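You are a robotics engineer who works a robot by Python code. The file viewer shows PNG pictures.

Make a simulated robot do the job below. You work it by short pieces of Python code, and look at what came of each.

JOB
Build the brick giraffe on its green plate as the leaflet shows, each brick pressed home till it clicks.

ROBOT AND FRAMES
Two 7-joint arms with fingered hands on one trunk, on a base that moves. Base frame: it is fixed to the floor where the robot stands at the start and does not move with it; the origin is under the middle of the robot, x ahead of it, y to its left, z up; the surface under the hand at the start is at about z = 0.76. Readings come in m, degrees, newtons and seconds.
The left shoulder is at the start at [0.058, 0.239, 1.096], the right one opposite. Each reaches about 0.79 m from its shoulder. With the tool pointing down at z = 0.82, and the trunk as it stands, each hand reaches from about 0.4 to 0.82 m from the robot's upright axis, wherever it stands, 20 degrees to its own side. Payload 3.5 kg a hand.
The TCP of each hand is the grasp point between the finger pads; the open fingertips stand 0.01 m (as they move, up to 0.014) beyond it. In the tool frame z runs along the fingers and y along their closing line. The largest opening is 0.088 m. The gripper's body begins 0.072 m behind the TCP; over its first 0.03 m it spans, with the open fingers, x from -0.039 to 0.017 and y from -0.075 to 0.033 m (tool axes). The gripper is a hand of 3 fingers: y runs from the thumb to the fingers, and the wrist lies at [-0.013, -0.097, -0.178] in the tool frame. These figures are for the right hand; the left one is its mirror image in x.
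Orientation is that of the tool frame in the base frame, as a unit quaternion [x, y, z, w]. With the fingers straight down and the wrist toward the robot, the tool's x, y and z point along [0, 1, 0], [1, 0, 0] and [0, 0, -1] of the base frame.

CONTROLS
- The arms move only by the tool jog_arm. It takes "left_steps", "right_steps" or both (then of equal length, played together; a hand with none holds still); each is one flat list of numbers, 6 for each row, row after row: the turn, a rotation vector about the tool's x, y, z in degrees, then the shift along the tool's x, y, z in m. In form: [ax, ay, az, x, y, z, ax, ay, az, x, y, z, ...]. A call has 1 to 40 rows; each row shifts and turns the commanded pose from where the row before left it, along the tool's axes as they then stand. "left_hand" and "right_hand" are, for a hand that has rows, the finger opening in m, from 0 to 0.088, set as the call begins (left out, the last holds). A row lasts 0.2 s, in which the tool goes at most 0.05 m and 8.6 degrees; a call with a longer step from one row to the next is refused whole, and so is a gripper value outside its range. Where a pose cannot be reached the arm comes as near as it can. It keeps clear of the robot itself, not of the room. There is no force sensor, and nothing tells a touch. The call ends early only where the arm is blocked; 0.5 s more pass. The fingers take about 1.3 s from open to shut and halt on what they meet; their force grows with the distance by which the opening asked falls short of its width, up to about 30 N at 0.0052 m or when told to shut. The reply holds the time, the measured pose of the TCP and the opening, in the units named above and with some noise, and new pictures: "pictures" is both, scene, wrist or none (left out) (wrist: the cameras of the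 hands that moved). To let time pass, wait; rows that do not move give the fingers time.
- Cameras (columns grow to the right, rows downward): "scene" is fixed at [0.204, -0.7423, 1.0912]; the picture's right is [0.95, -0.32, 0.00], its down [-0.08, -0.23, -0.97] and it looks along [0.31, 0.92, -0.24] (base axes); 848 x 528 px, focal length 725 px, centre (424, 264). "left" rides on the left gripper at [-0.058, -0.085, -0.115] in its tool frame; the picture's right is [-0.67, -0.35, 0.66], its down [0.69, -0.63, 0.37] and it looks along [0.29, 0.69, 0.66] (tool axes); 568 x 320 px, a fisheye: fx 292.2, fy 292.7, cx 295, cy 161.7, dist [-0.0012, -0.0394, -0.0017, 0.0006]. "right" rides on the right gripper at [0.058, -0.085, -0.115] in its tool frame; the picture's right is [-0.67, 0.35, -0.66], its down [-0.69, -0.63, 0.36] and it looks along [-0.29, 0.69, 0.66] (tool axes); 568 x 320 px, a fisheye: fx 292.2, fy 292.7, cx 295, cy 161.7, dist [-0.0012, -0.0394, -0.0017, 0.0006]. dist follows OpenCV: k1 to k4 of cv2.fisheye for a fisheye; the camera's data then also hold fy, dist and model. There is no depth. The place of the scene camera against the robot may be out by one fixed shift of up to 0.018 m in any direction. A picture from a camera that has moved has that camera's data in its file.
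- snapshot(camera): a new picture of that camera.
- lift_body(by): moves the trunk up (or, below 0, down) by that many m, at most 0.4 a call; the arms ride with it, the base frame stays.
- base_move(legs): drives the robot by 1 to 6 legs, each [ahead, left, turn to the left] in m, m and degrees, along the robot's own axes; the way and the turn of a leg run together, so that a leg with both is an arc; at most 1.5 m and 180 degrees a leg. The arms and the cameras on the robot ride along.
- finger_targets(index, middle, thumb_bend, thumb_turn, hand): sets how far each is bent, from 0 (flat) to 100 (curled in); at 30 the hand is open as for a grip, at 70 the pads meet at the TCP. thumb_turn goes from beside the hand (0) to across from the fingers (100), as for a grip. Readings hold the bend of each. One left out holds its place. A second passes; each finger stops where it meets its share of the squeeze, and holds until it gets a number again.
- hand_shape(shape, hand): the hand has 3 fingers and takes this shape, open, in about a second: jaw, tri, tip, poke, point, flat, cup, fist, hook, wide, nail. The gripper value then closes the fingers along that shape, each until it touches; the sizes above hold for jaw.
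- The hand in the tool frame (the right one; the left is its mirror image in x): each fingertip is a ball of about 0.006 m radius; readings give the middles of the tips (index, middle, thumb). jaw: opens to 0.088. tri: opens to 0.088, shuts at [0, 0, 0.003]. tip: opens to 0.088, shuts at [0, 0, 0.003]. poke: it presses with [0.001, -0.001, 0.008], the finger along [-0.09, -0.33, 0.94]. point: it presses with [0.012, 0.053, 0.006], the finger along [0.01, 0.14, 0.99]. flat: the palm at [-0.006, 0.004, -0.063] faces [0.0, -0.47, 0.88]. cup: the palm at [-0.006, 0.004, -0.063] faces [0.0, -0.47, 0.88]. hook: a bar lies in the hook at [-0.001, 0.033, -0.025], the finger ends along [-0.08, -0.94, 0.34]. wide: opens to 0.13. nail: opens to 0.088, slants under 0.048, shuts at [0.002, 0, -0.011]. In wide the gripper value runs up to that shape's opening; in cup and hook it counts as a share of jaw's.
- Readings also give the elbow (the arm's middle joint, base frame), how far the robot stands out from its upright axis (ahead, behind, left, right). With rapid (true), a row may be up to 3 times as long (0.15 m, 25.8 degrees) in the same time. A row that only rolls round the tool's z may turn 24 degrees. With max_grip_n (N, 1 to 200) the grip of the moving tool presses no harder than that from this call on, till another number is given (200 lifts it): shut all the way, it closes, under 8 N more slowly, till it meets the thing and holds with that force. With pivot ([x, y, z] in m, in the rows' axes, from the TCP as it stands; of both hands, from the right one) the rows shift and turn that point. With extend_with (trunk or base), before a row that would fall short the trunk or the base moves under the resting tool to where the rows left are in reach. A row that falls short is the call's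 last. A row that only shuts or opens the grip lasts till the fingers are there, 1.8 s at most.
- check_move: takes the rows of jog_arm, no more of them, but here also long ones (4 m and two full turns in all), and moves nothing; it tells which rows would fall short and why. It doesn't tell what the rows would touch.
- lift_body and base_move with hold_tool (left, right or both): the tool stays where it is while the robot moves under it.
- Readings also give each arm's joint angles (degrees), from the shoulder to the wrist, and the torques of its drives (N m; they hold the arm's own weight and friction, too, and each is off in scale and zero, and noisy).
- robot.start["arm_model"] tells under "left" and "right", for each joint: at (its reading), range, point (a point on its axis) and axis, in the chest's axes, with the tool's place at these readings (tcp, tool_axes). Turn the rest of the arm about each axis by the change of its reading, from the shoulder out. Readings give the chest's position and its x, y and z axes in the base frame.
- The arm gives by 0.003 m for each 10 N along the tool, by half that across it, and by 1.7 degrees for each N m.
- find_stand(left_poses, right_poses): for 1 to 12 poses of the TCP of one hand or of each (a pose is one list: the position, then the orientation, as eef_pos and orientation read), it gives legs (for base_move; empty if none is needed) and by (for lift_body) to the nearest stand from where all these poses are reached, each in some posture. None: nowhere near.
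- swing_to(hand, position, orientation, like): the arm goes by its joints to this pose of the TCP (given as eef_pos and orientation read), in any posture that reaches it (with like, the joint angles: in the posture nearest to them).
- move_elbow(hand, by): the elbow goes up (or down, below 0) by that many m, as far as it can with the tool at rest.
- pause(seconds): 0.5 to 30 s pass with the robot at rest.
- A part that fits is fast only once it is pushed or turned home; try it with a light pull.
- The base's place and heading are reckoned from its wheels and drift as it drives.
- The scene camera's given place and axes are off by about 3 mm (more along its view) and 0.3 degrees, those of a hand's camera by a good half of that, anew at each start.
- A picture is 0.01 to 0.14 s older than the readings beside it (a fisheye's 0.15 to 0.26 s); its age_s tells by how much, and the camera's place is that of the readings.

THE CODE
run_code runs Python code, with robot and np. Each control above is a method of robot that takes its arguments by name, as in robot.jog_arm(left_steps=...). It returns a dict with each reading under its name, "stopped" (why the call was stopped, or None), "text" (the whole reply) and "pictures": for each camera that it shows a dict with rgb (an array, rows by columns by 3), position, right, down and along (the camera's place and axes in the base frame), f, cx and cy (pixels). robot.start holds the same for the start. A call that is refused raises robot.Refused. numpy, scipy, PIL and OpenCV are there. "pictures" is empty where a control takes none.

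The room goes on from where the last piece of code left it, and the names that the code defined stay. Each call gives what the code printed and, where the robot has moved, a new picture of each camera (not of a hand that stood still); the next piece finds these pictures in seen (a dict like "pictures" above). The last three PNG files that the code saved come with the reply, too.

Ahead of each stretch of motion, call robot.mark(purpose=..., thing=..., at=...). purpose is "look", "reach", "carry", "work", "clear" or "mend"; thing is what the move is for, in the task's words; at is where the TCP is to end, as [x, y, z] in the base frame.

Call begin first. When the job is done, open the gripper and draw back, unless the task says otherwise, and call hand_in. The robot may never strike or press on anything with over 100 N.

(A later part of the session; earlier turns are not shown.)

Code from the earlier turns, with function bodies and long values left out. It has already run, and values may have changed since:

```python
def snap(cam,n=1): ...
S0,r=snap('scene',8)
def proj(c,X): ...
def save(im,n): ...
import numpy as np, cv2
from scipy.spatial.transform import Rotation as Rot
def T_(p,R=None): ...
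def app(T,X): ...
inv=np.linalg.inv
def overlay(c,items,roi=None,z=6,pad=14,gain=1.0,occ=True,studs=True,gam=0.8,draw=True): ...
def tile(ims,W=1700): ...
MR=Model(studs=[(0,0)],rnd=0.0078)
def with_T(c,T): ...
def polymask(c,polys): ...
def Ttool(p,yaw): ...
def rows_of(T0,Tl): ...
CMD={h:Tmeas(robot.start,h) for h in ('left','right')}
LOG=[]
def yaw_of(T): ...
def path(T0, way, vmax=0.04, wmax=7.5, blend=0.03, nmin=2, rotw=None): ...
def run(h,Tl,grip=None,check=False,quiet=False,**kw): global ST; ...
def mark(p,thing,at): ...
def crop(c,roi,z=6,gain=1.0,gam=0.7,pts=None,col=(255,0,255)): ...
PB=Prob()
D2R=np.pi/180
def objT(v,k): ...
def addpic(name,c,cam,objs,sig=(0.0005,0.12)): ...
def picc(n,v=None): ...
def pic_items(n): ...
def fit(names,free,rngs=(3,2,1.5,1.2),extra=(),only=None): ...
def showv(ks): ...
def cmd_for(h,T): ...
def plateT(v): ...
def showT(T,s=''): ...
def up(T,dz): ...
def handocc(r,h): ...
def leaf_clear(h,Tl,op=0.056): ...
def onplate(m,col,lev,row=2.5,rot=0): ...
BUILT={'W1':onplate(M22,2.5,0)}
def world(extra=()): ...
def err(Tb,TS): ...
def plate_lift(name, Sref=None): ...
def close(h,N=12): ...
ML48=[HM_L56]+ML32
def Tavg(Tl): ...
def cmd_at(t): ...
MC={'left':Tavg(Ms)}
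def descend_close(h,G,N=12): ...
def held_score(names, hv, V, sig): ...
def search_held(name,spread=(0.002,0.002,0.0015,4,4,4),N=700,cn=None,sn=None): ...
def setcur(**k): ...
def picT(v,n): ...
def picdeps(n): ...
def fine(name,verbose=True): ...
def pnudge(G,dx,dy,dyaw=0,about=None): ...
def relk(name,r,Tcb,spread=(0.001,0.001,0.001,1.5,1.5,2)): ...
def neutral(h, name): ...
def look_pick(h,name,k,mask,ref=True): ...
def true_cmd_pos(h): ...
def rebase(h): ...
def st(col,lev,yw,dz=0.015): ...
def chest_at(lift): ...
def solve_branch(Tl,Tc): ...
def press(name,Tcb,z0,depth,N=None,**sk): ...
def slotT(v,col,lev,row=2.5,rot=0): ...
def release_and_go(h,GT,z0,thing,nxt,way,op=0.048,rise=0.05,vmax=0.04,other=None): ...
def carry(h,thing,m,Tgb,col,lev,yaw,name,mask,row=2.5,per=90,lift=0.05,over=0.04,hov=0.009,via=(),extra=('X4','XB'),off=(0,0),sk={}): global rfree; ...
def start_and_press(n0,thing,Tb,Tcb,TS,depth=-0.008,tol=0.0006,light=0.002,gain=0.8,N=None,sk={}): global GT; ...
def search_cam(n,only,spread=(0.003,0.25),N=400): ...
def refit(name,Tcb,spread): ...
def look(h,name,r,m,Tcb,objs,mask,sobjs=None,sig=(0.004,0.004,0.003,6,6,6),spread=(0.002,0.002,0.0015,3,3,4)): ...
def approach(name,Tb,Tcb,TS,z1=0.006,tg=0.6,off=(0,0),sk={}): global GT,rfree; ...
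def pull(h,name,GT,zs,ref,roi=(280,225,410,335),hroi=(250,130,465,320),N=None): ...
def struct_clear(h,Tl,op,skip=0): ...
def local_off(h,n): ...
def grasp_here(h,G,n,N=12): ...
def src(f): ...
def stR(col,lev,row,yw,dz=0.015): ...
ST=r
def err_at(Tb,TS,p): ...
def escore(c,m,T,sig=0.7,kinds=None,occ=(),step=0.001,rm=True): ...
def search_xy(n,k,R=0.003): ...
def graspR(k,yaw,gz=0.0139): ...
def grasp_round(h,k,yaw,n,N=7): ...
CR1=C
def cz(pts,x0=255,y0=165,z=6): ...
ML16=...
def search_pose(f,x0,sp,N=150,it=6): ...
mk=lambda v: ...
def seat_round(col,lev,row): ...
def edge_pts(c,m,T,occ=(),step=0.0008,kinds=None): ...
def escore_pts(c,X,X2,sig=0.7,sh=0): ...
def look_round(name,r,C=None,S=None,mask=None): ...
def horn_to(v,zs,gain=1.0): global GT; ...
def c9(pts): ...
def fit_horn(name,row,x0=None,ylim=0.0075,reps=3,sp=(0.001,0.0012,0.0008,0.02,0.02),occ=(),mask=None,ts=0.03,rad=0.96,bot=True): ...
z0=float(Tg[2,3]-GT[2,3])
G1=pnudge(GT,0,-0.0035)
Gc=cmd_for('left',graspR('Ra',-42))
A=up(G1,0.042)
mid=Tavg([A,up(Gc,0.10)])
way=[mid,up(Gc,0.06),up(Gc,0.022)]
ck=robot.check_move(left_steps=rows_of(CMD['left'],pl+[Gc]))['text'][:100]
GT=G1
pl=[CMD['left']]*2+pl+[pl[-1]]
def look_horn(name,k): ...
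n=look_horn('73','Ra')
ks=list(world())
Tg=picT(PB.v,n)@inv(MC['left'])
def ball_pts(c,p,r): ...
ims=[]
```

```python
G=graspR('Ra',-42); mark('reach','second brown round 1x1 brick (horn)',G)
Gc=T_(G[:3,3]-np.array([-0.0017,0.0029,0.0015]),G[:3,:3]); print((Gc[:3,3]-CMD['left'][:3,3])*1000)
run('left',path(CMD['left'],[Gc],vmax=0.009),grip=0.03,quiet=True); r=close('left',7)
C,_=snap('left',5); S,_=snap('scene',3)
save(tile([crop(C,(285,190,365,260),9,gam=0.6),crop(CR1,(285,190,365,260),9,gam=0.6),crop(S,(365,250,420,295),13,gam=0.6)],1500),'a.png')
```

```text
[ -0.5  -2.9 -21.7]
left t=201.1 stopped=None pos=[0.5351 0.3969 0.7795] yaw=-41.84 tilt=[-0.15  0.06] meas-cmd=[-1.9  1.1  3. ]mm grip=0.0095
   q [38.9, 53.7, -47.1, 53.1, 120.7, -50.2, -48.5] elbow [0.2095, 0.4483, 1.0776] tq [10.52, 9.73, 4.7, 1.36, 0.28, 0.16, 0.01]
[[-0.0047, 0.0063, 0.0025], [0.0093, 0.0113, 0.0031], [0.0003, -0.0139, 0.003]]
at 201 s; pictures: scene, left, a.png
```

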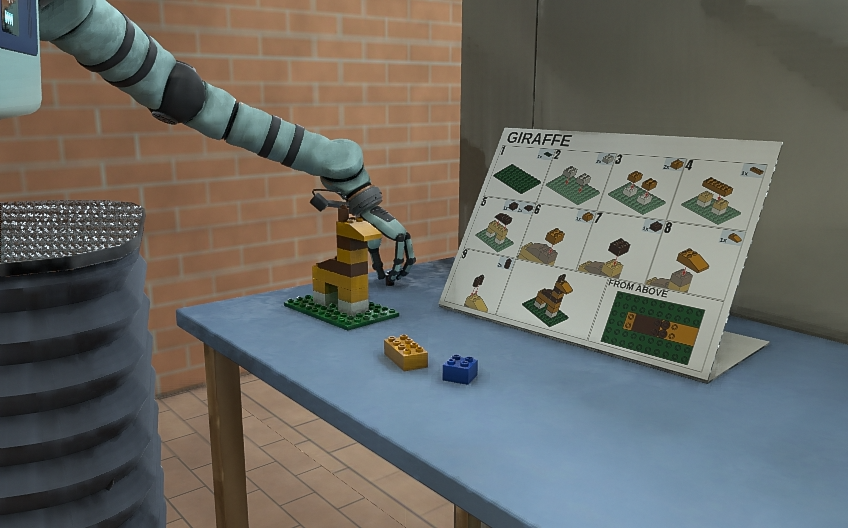

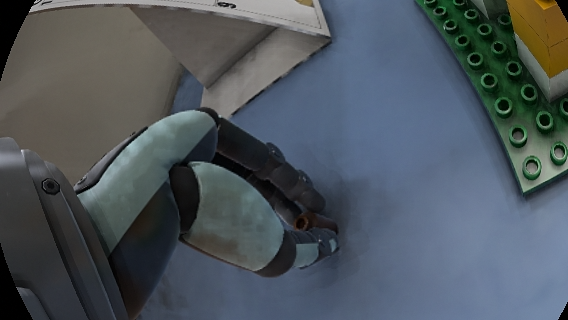

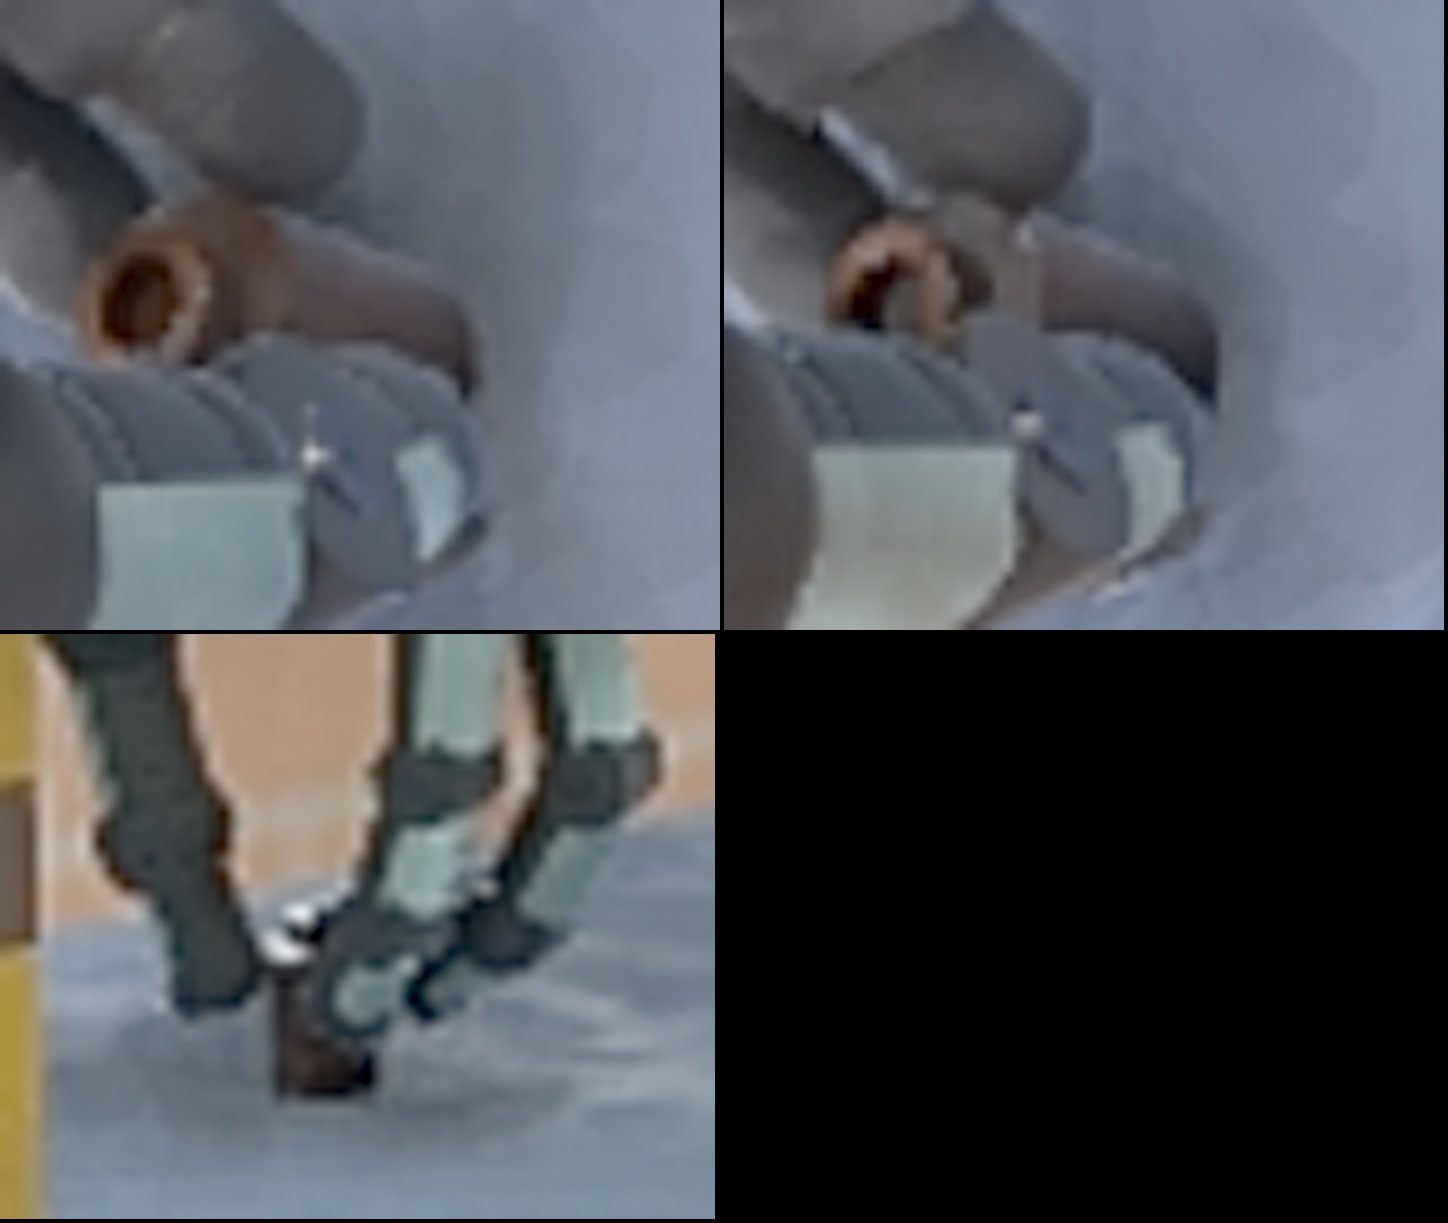

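```python
G2=CMD['left']@T_([0.0033,-0.001,0]); mark('mend','second brown round 1x1 brick (horn)',G2)
r=run('left',[CMD['left']]*3+[Tavg([CMD['left'],G2]),G2,G2],grip=0.028); print(r['left_fingertips'])
C,_=snap('left',6); S,_=snap('scene',3); C74,S74=C,S
save(tile([crop(C,(275,180,375,275),8,gam=0.6),crop(S,(365,250,420,295),13,gam=0.6)],1600),'a.png')
```

```text
left t=203.0 stopped=None pos=[0.5364 0.4    0.7795] yaw=-41.84 tilt=[-0.21 -0.09] meas-cmd=[-2.1  1.   3. ]mm grip=0.0288
   q [39.2, 53.3, -46.8, 52.0, 121.1, -50.9, -49.1] elbow [0.2119, 0.446, 1.0802] tq [10.71, 10.96, 4.34, 1.88, 0.19, 0.25, 0.07]
[[-0.0052, 0.0197, 0.0029], [0.0102, 0.0206, 0.0025], [0.0002, -0.0188, 0.0015]]
at 203 s; pictures: scene, left, a.png
```

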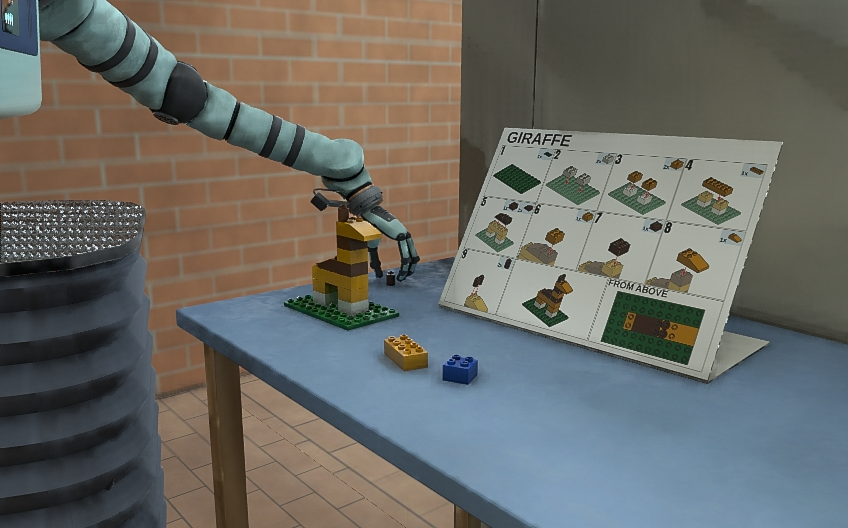

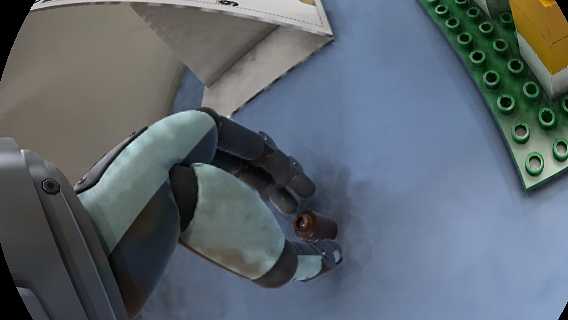

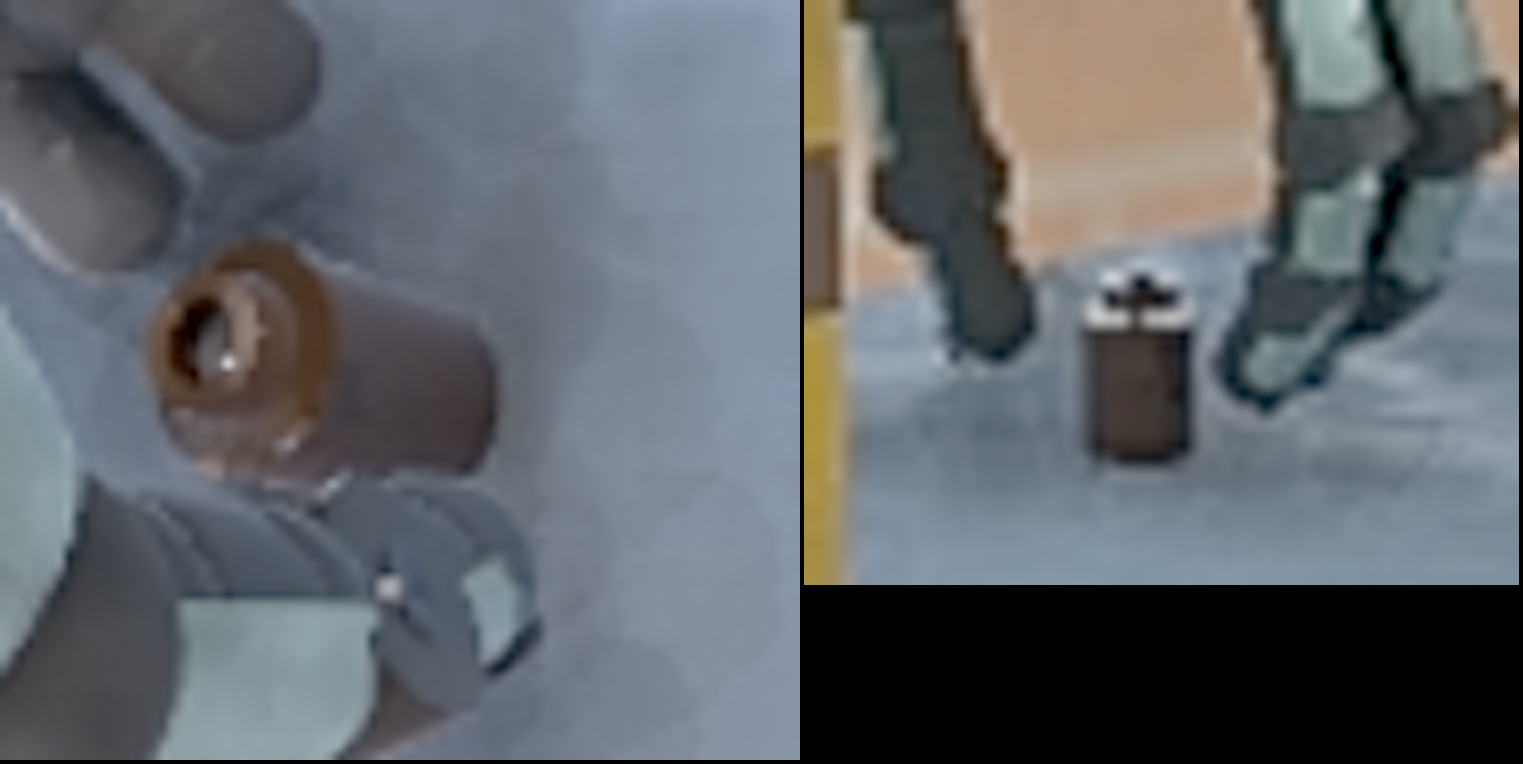

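```python
def horn_in_tool(C,mask,zs=(0.0145,0.0155,0.0165),x0=(0.002,0)):
    c=dict(with_T(C,MC['left'])); c['mask']=polymask(c,mask); out=[]
    Rx=Rot.from_euler('x',180,degrees=True).as_matrix()
    for z in zs:
        P,Tn,K=edge_pts(c,MR,T_([x0[0],x0[1],z],Rx)); k=np.hypot(P[:,0],P[:,1])>0.007; P[k,:2]*=0.96
        f=lambda v:escore_pts(c,app(T_([v[0],v[1],z],Rx),P),app(T_([v[0],v[1],z],Rx),P+Tn*1e-4)).mean()
        v,s=search_pose(f,np.array(x0,float),np.array([0.002,0.002])); print('z',z,'xy mm',(v*1000).round(2),round(s,2)); out.append(T_([v[0],v[1],z],Rx))
    return c,out
M74=[cz([(-300,470),(90,470),(150,490),(310,500),(340,478),(460,476),(520,520),(550,640),(400,800),(-300,900)],275,180,8)]
c,out=horn_in_tool(C74,M74)
ft=np.array(ST['left_fingertips']); ft[:,2]=0.001
def ball2(c,p,r):
    d=p-c['position']; d/=np.linalg.norm(d); a=np.cross(d,[0,0,1]); a/=np.linalg.norm(a); b=np.cross(d,a); t=np.linspace(0,2*np.pi,28,endpoint=False)
    return proj(c,p+r*(np.outer(np.cos(t),a)+np.outer(np.sin(t),b)))
pts=np.vstack([ball2(c,p,0.0055) for p in ft])
save(tile([overlay(c,[(MR,out[1])],roi=(265,170,365,275),z=7),crop(c,(265,170,365,275),7,gam=0.6,pts=pts)],1600),'a.png')
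```

```text
z 0.0145 xy mm [ 2.05 -1.31] 3.49
z 0.0155 xy mm [ 2.64 -0.92] 3.5
z 0.0165 xy mm [ 3.13 -0.25] 3.5
at 203 s; pictures: a.png
```

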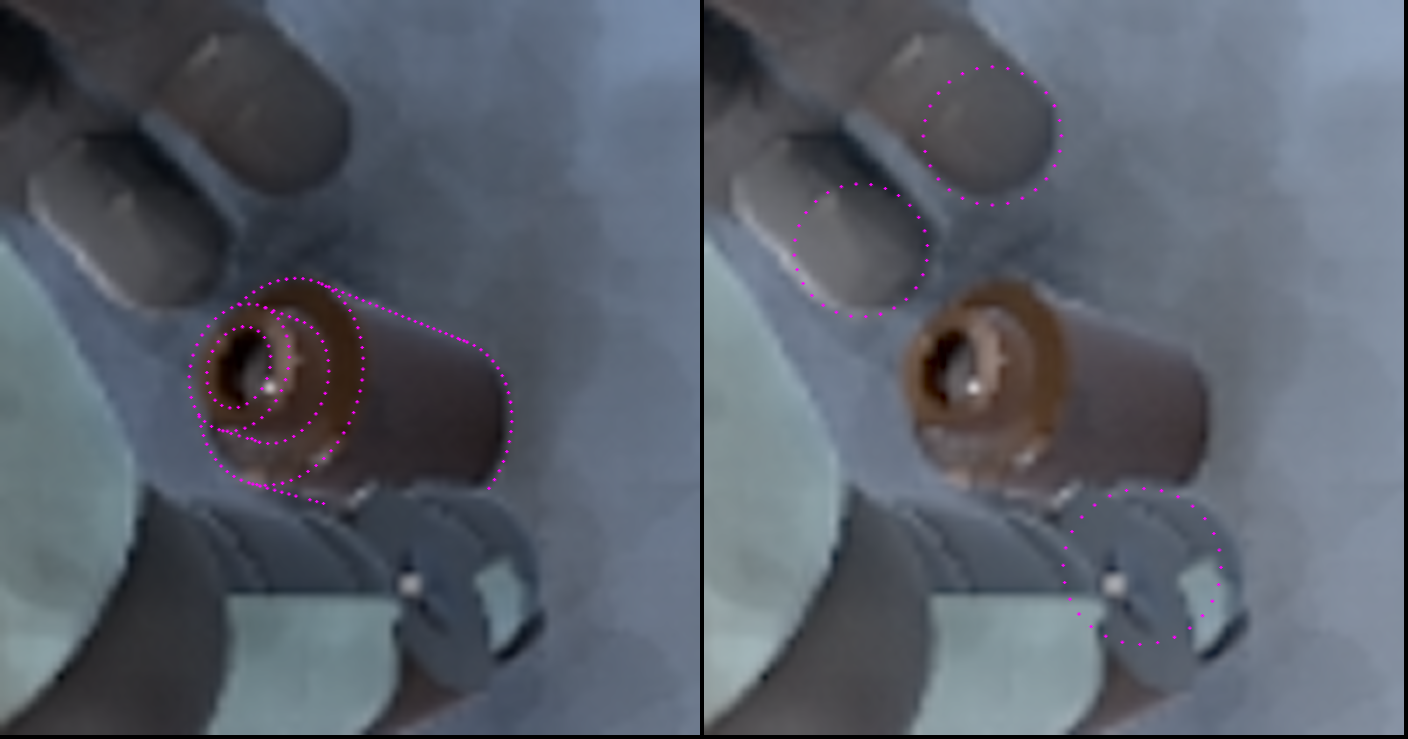

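```python
G2=CMD['left']@T_([0.0024,-0.0002,0]); mark('mend','second brown round 1x1 brick (horn)',G2)
r=run('left',[G2,G2],quiet=True)
C,_=snap('left',6); c,out=horn_in_tool(C,M74,x0=(0.0005,-0.0005))
x=out[1][0,3]
if -0.0008<x<0.0012:
    mark('reach','second brown round 1x1 brick (horn)',G2)
    r=close('left',7); C,_=snap('left',5); S,_=snap('scene',3)
    save(tile([crop(C,(285,190,365,260),9,gam=0.6),crop(S,(365,250,420,295),13,gam=0.6)],1500),'a.png')
else: save(overlay(c,[(MR,out[1])],roi=(265,170,365,275),z=7),'a.png')
```

```text
z 0.0145 xy mm [-1.4  -1.53] 3.46
z 0.0155 xy mm [-0.87 -0.86] 3.52
z 0.0165 xy mm [-0.38 -0.17] 3.55
at 204 s; pictures: scene, a.png
```

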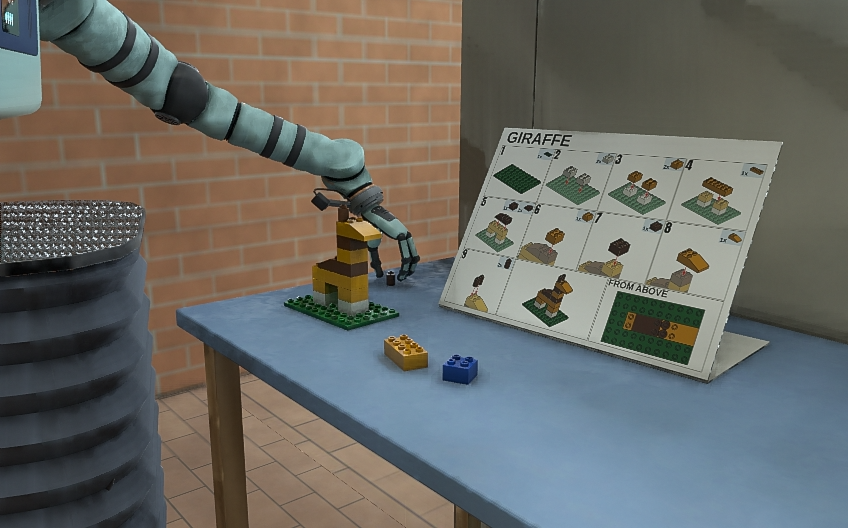

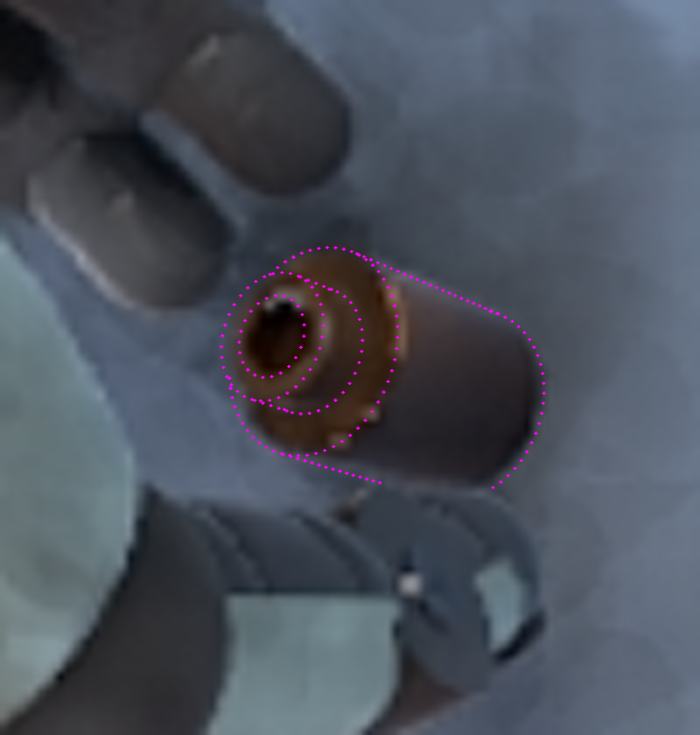

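```python
mark('reach','second brown round 1x1 brick (horn)',G2)
r=run('left',[CMD['left']]*2,grip=0.0,max_grip_n=7) if False else close('left',7)
C,_=snap('left',5); S,_=snap('scene',3); C75=C
save(tile([crop(C,(285,190,365,260),9,gam=0.6),crop(S,(365,250,420,295),13,gam=0.6)],1500),'a.png')
```

```text
left t=205.0 stopped=None pos=[0.538  0.4027 0.7791] yaw=-41.84 tilt=[-0.15  0.06] meas-cmd=[-1.9  1.8  2.6]mm grip=0.0112
   q [39.5, 52.9, -46.5, 50.7, 121.6, -51.5, -49.9] elbow [0.2138, 0.447, 1.0806] tq [10.56, 9.67, 4.72, 1.22, 0.3, 0.2, -0.03]
[[-0.0049, 0.0111, 0.0024], [0.0086, 0.0085, 0.0031], [-0.0005, -0.0129, 0.0021]]
at 205 s; pictures: scene, left, a.png
```

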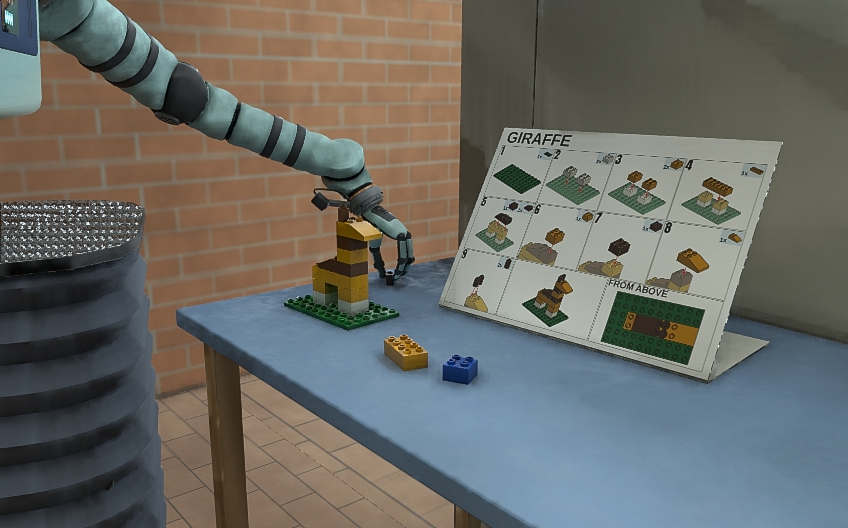

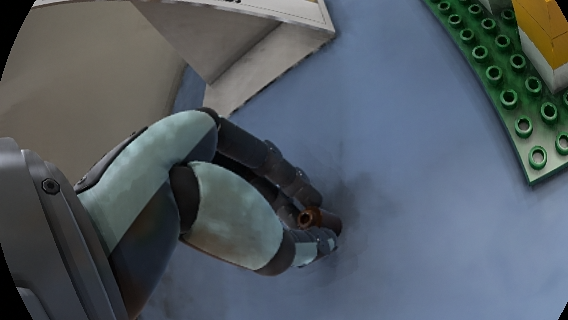

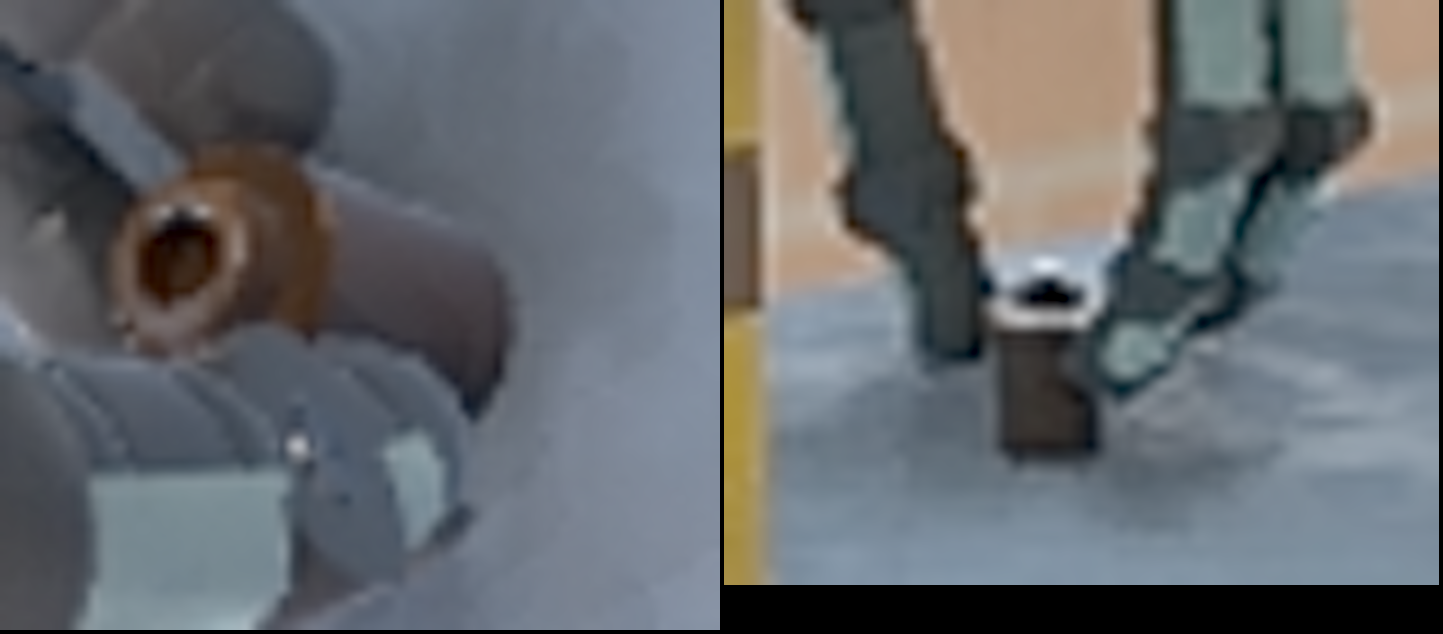

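```python
pa=PB.v['PL'][2]/D2R
TGBR=T_([0.0,0.0,0.016],Rot.from_euler('x',180,degrees=True).as_matrix())
TS=seat_round(6,7,3); GT=Ttool([0,0,0],pa+10); GT[:3,3]=TS[:3,3]-GT[:3,:3]@TGBR[:3,3]-np.array([-0.0007,0.0014,-0.0003]); GH=pnudge(GT,0,0.003)
print(yaw_of(GT),GT[:3,3])
mid=Tavg([CMD['left'],CMD['left'],GH]); mid[2,3]=GT[2,3]+0.016
pl=[CMD['left']]*2+path(CMD['left'],[up(CMD['left'],0.06),mid,up(GH,0.042),up(GH,0.026)],vmax=0.04,blend=0.015)+[up(GH,z) for z in (0.019,0.014,0.0115,0.0115)]
cl=[float(struct_clear('left',[T],0.012)) for T in pl]; print(cl,[round(float(T[2,3]-GT[2,3]),3) for T in pl],[round(float(np.linalg.norm(T[:2,3]-GT[:2,3])),3) for T in pl],leaf_clear('left',pl,0.012))
ck=robot.check_move(left_steps=rows_of(CMD['left'],pl))['text'][:100]; print(ck); assert 'every row' in ck
```

```text
-55.29222338061746 [0.4423 0.2632 0.9165]
[0.0848, 0.0848, 0.0884, 0.0991, 0.1197, 0.1166, 0.1075, 0.0893, 0.0614, 0.0402, 0.0249, 0.0161, 0.0106, 0.0054, 0.0028, 0.0022, 0.0022] [-0.14, -0.14, -0.134, -0.115, -0.084, -0.051, -0.018, 0.012, 0.024, 0.033, 0.039, 0.032, 0.026, 0.019, 0.014, 0.011, 0.011] [0.169, 0.169, 0.169, 0.169, 0.168, 0.152, 0.133, 0.113, 0.078, 0.042, 0.012, 0.003, 0.003, 0.003, 0.003, 0.003, 0.003] 0.096
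every row is in reach
left fingertips at the last pose, as now bent (base frame): [[0.446, 0.253, 0.
at 205 s; pictures: scene
```

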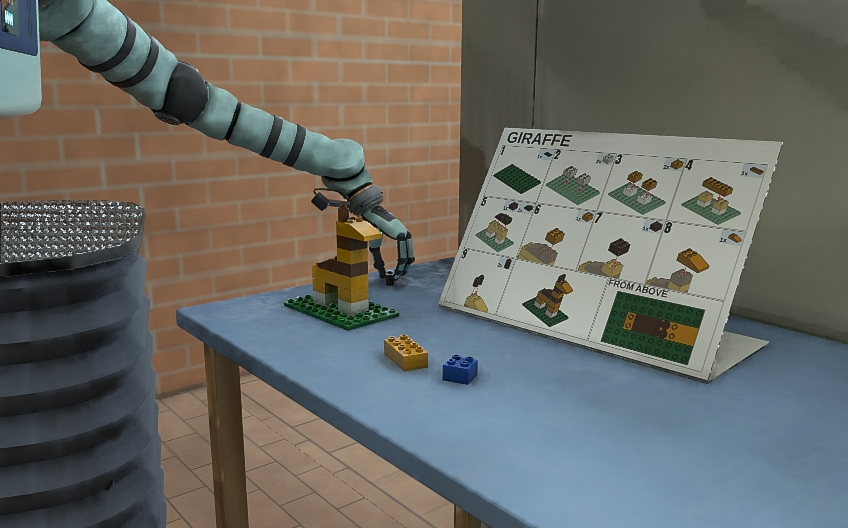

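```python
pl=[CMD['left']]*2+path(CMD['left'],[up(CMD['left'],0.06),mid,up(GH,0.044),up(GH,0.022)],vmax=0.04,blend=0.015); pl+=[pl[-1]]
mark('carry','second brown round 1x1 brick (horn)',GT)
r=run('left',pl); rfree=r; print(r['left_fingertips'])
C,_=snap('left',6); S,_=snap('scene',4); CH,SH_=C,S
save(tile([crop(C,(275,170,395,280),7,gam=0.6),crop(S,(320,180,390,240),11)],1650),'a.png')
```

```text
left t=208.0 stopped=None pos=[0.4457 0.2648 0.9416] yaw=-55.09 tilt=[-0.22 -0.07] meas-cmd=[0.7 0.3 3.1]mm grip=0.0089
   q [44.6, 78.9, -54.0, 110.1, 105.4, -48.6, -8.1] elbow [0.1687, 0.5138, 1.1894] tq [8.74, 8.88, 6.62, 0.87, 0.21, 0.3, 0.0]
[[-0.0055, 0.0107, 0.0034], [0.0107, 0.0075, 0.0029], [-0.0012, -0.0118, 0.0021]]
at 208 s; pictures: scene, left, a.png
```

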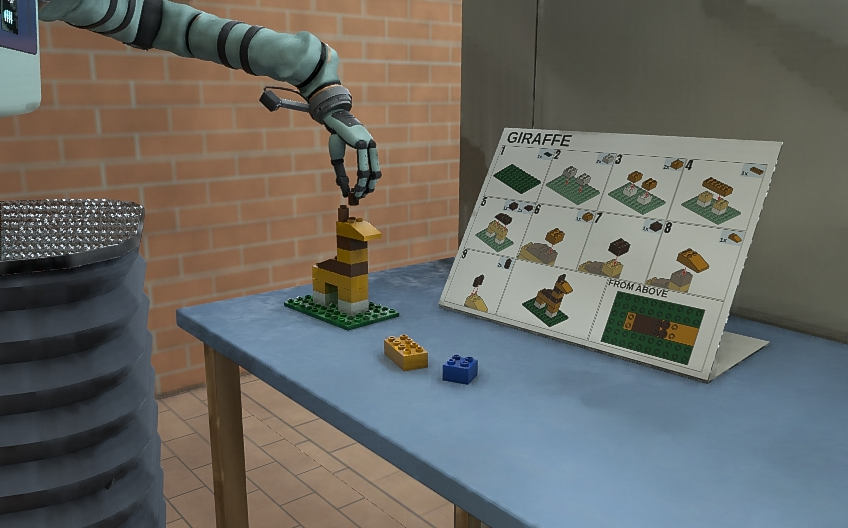

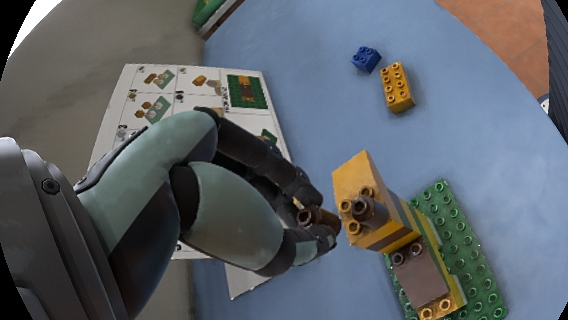

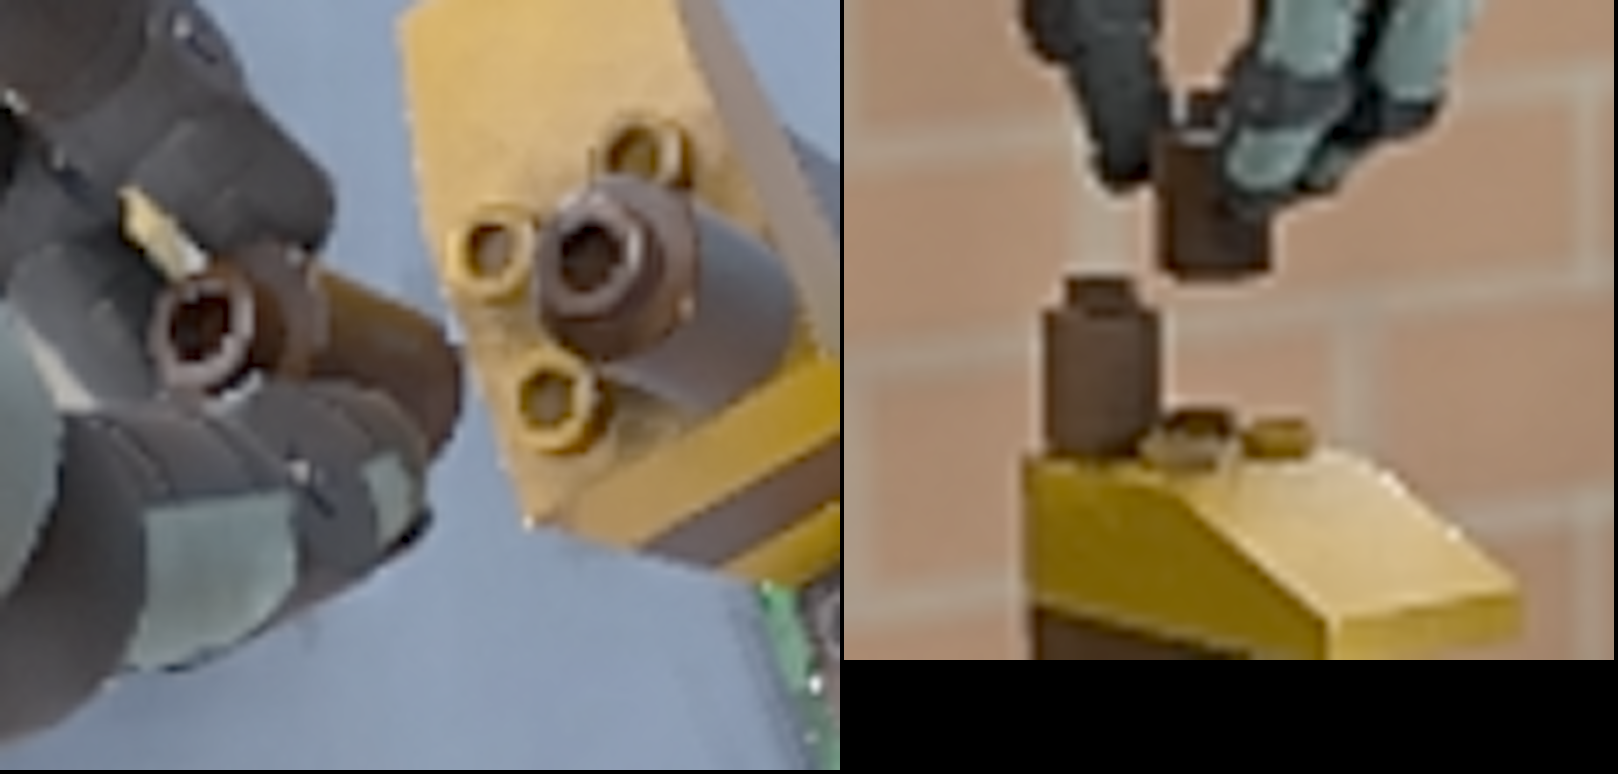

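```python
MH2=[cz([(-300,400),(160,400),(200,408),(236,388),(268,365),(320,371),(372,381),(422,428),(440,520),(400,570),(-300,800)],275,170,7)]
ML16b=ML16+[[(292,200),(322,202),(343,216),(344,246),(292,246)]]
look_round('76',r,CH,SH_,mask=ML16b)
v,Th,TS=fit_horn('76',3,x0=[0,0.003,0.022,0,0],mask=MH2,sp=(0.0015,0.0015,0.0012,0.025,0.025),ylim=0.009)
c=dict(picc('C76')); s=picc('S76')
save(tile([overlay(c,pic_items('C76')+[(MR,Th)],roi=(285,175,405,260),z=7),overlay(s,pic_items('S76')+[(MR,Th)],roi=(328,185,378,235),z=14)],1650),'b.png')
```

```text
cam score 2.35 -> 3.71
pC76 [-1.    0.83  0.1 ] [-0.26 -0.17 -0.  ]
PL [0.4243 0.2818] -65.24
ss [0.3243 0.8721]
score 8.71 ERR (to head, away, up) mm [-2.26  4.41 22.94] tilt deg [-0.6  2.9]
score 8.81 ERR (to head, away, up) mm [-2.28  4.38 23.02] tilt deg [-0.6  2.8]
score 8.81 ERR (to head, away, up) mm [-2.26  4.39 22.96] tilt deg [-0.7  2.9]
in tool [-0.64 -0.16 16.15] [  0.1   2.7 -57.2] true-cmd [0.2 3.1 0.8]
at 208 s; pictures: a.png, b.png
```

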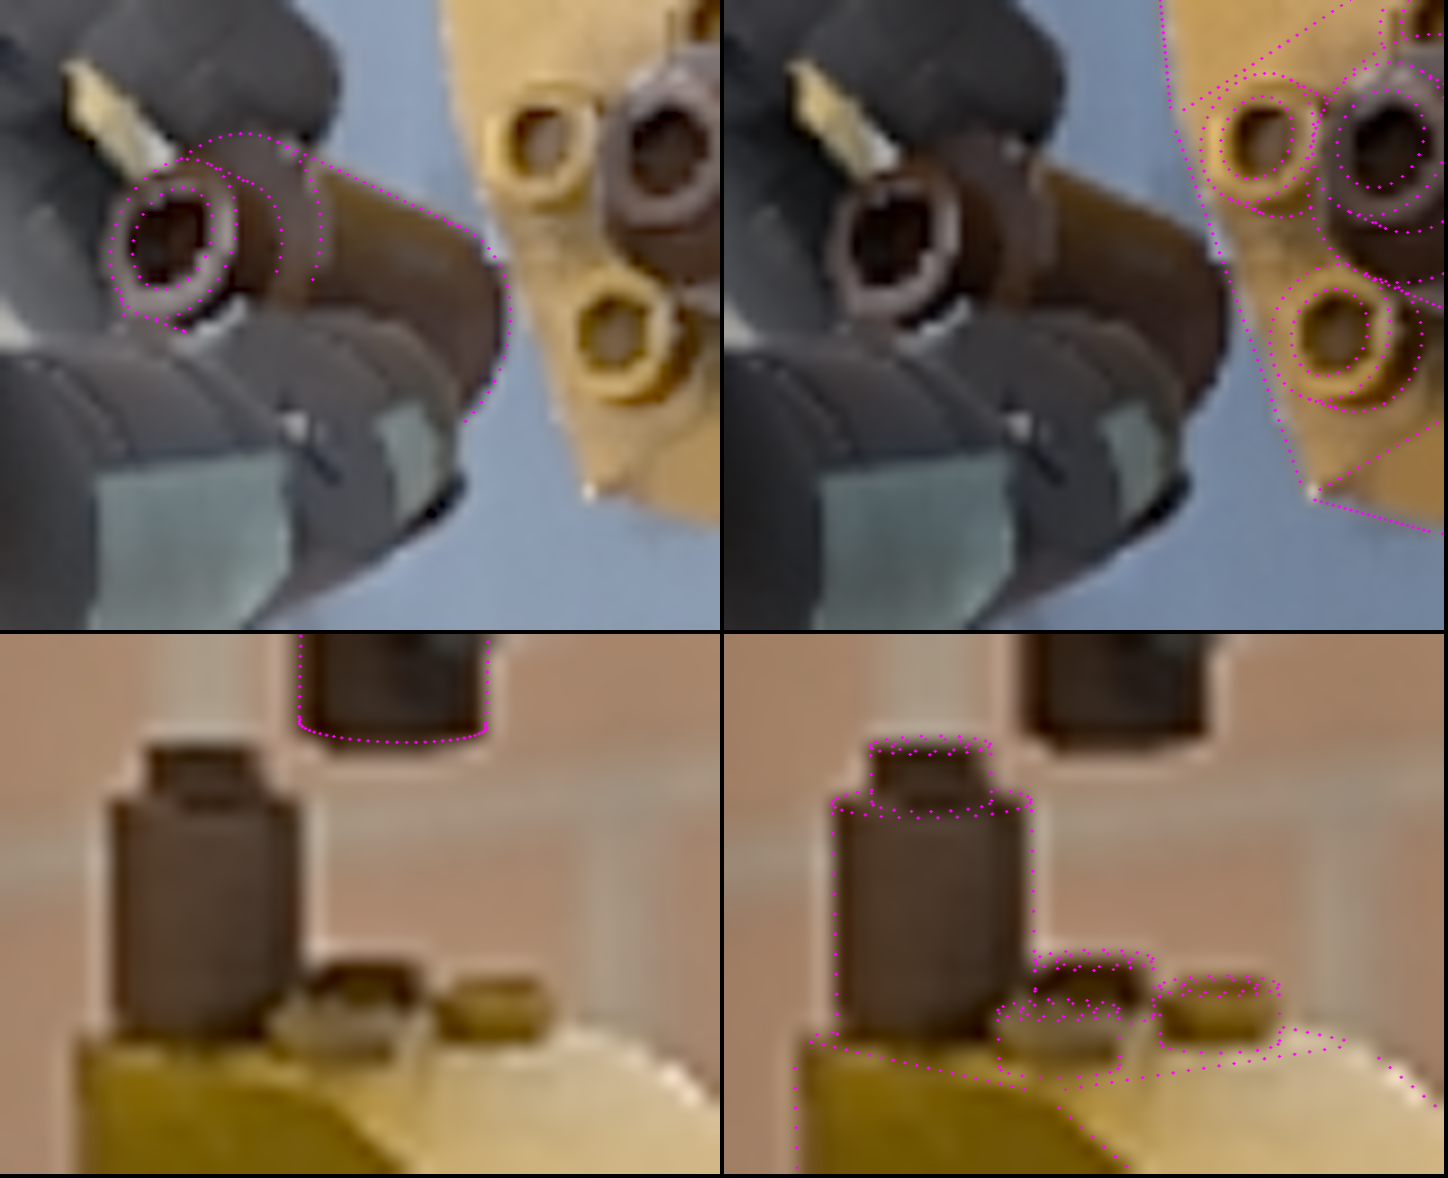

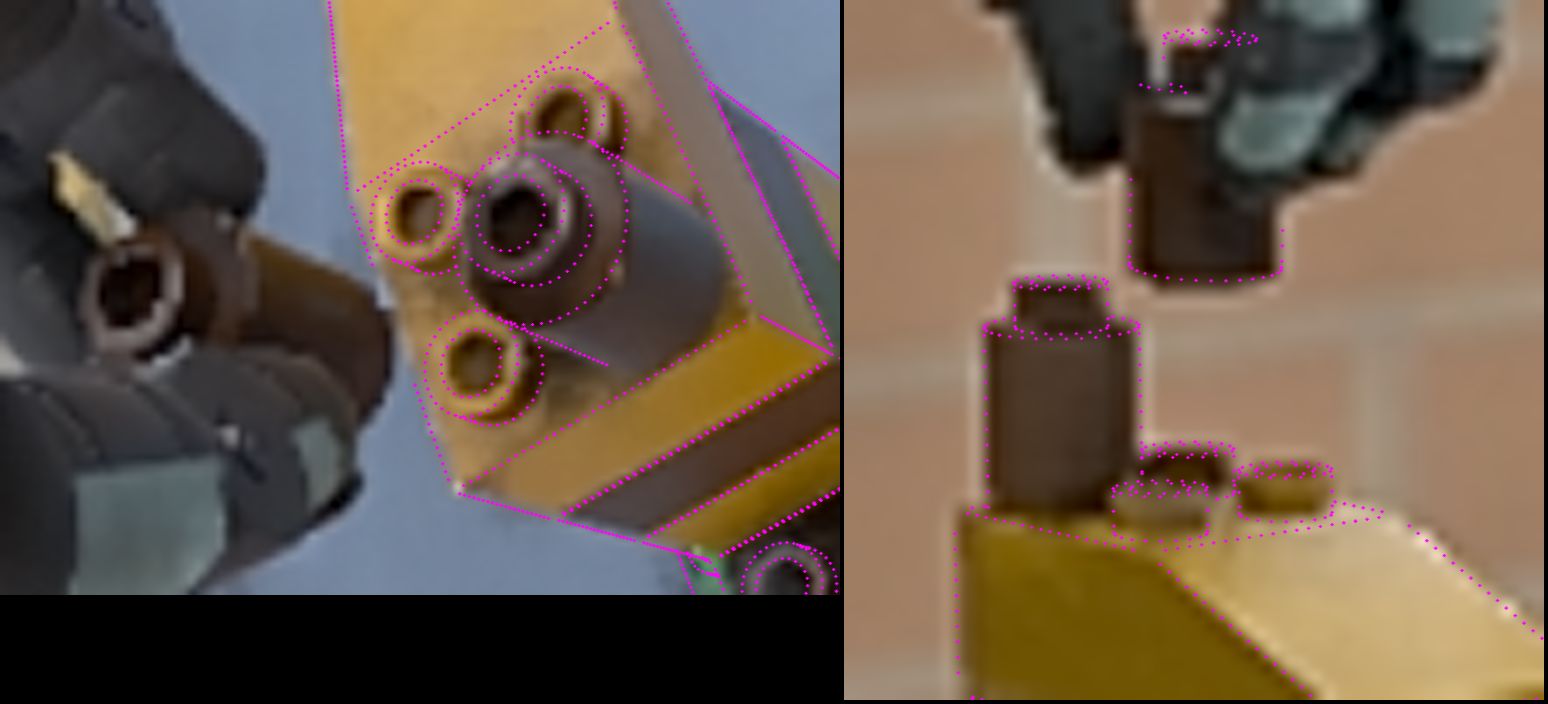

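```python
Rp=plateT(PB.v)[:3,:3]; pb=Th[:3,3]
def horn_cmd(v,pb,dx,dy,tg):
    Rc=Rot.from_rotvec(Rp@[-tg*v[3],-tg*v[4],0]).as_matrix()
    G=T_(pb)@T_([0,0,0],Rc)@T_(-pb)@CMD['left']
    return pnudge(up(G,-v[2]),dx,dy)
GT=horn_cmd(v,pb,+0.0016,-0.0033,0.6); A=up(CMD['left'],-v[2])
pl=[up(Tavg([A,A,GT]),0.0205),up(Tavg([A,GT,GT]),0.0165),up(GT,0.012),up(GT,0.0088),up(GT,0.0074),up(GT,0.0074)]
mark('carry','second brown round 1x1 brick (horn)',GT)
r=run('left',pl,quiet=True); rfree=r; print(r['left_fingertips'])
look_round('77',r,mask=ML16b)
occ=[(MR,BUILT['Rb'][1](PB.v))]
v,Th,TS=fit_horn('77',3,x0=[-0.0005,0.001,0.007,0,0.02],mask=MH2,ylim=0.009,occ=occ)
```

```text
[[-0.0047, 0.0117, 0.0032], [0.0107, 0.0075, 0.0029], [-0.0003, -0.0123, 0.002]]
cam score 2.43 -> 3.68
pC77 [-0.35  0.12  0.06] [ 0.07 -0.   -0.15]
PL [0.4239 0.2809] -65.29
ss [0.0783 1.1048]
score 7.2 ERR (to head, away, up) mm [ 0.3  -0.53  7.3 ] tilt deg [ 1.  -0.8]
score 7.29 ERR (to head, away, up) mm [ 0.27 -0.55  7.36] tilt deg [ 1.1 -0.7]
score 7.3 ERR (to head, away, up) mm [ 0.3  -0.56  7.36] tilt deg [ 1.  -0.8]
in tool [-1.33 -0.92 13.93] [ -0.7   0.6 -57.3] true-cmd [-0.3  0.3 -1.5]
at 210 s; pictures: scene, left, a.png
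```

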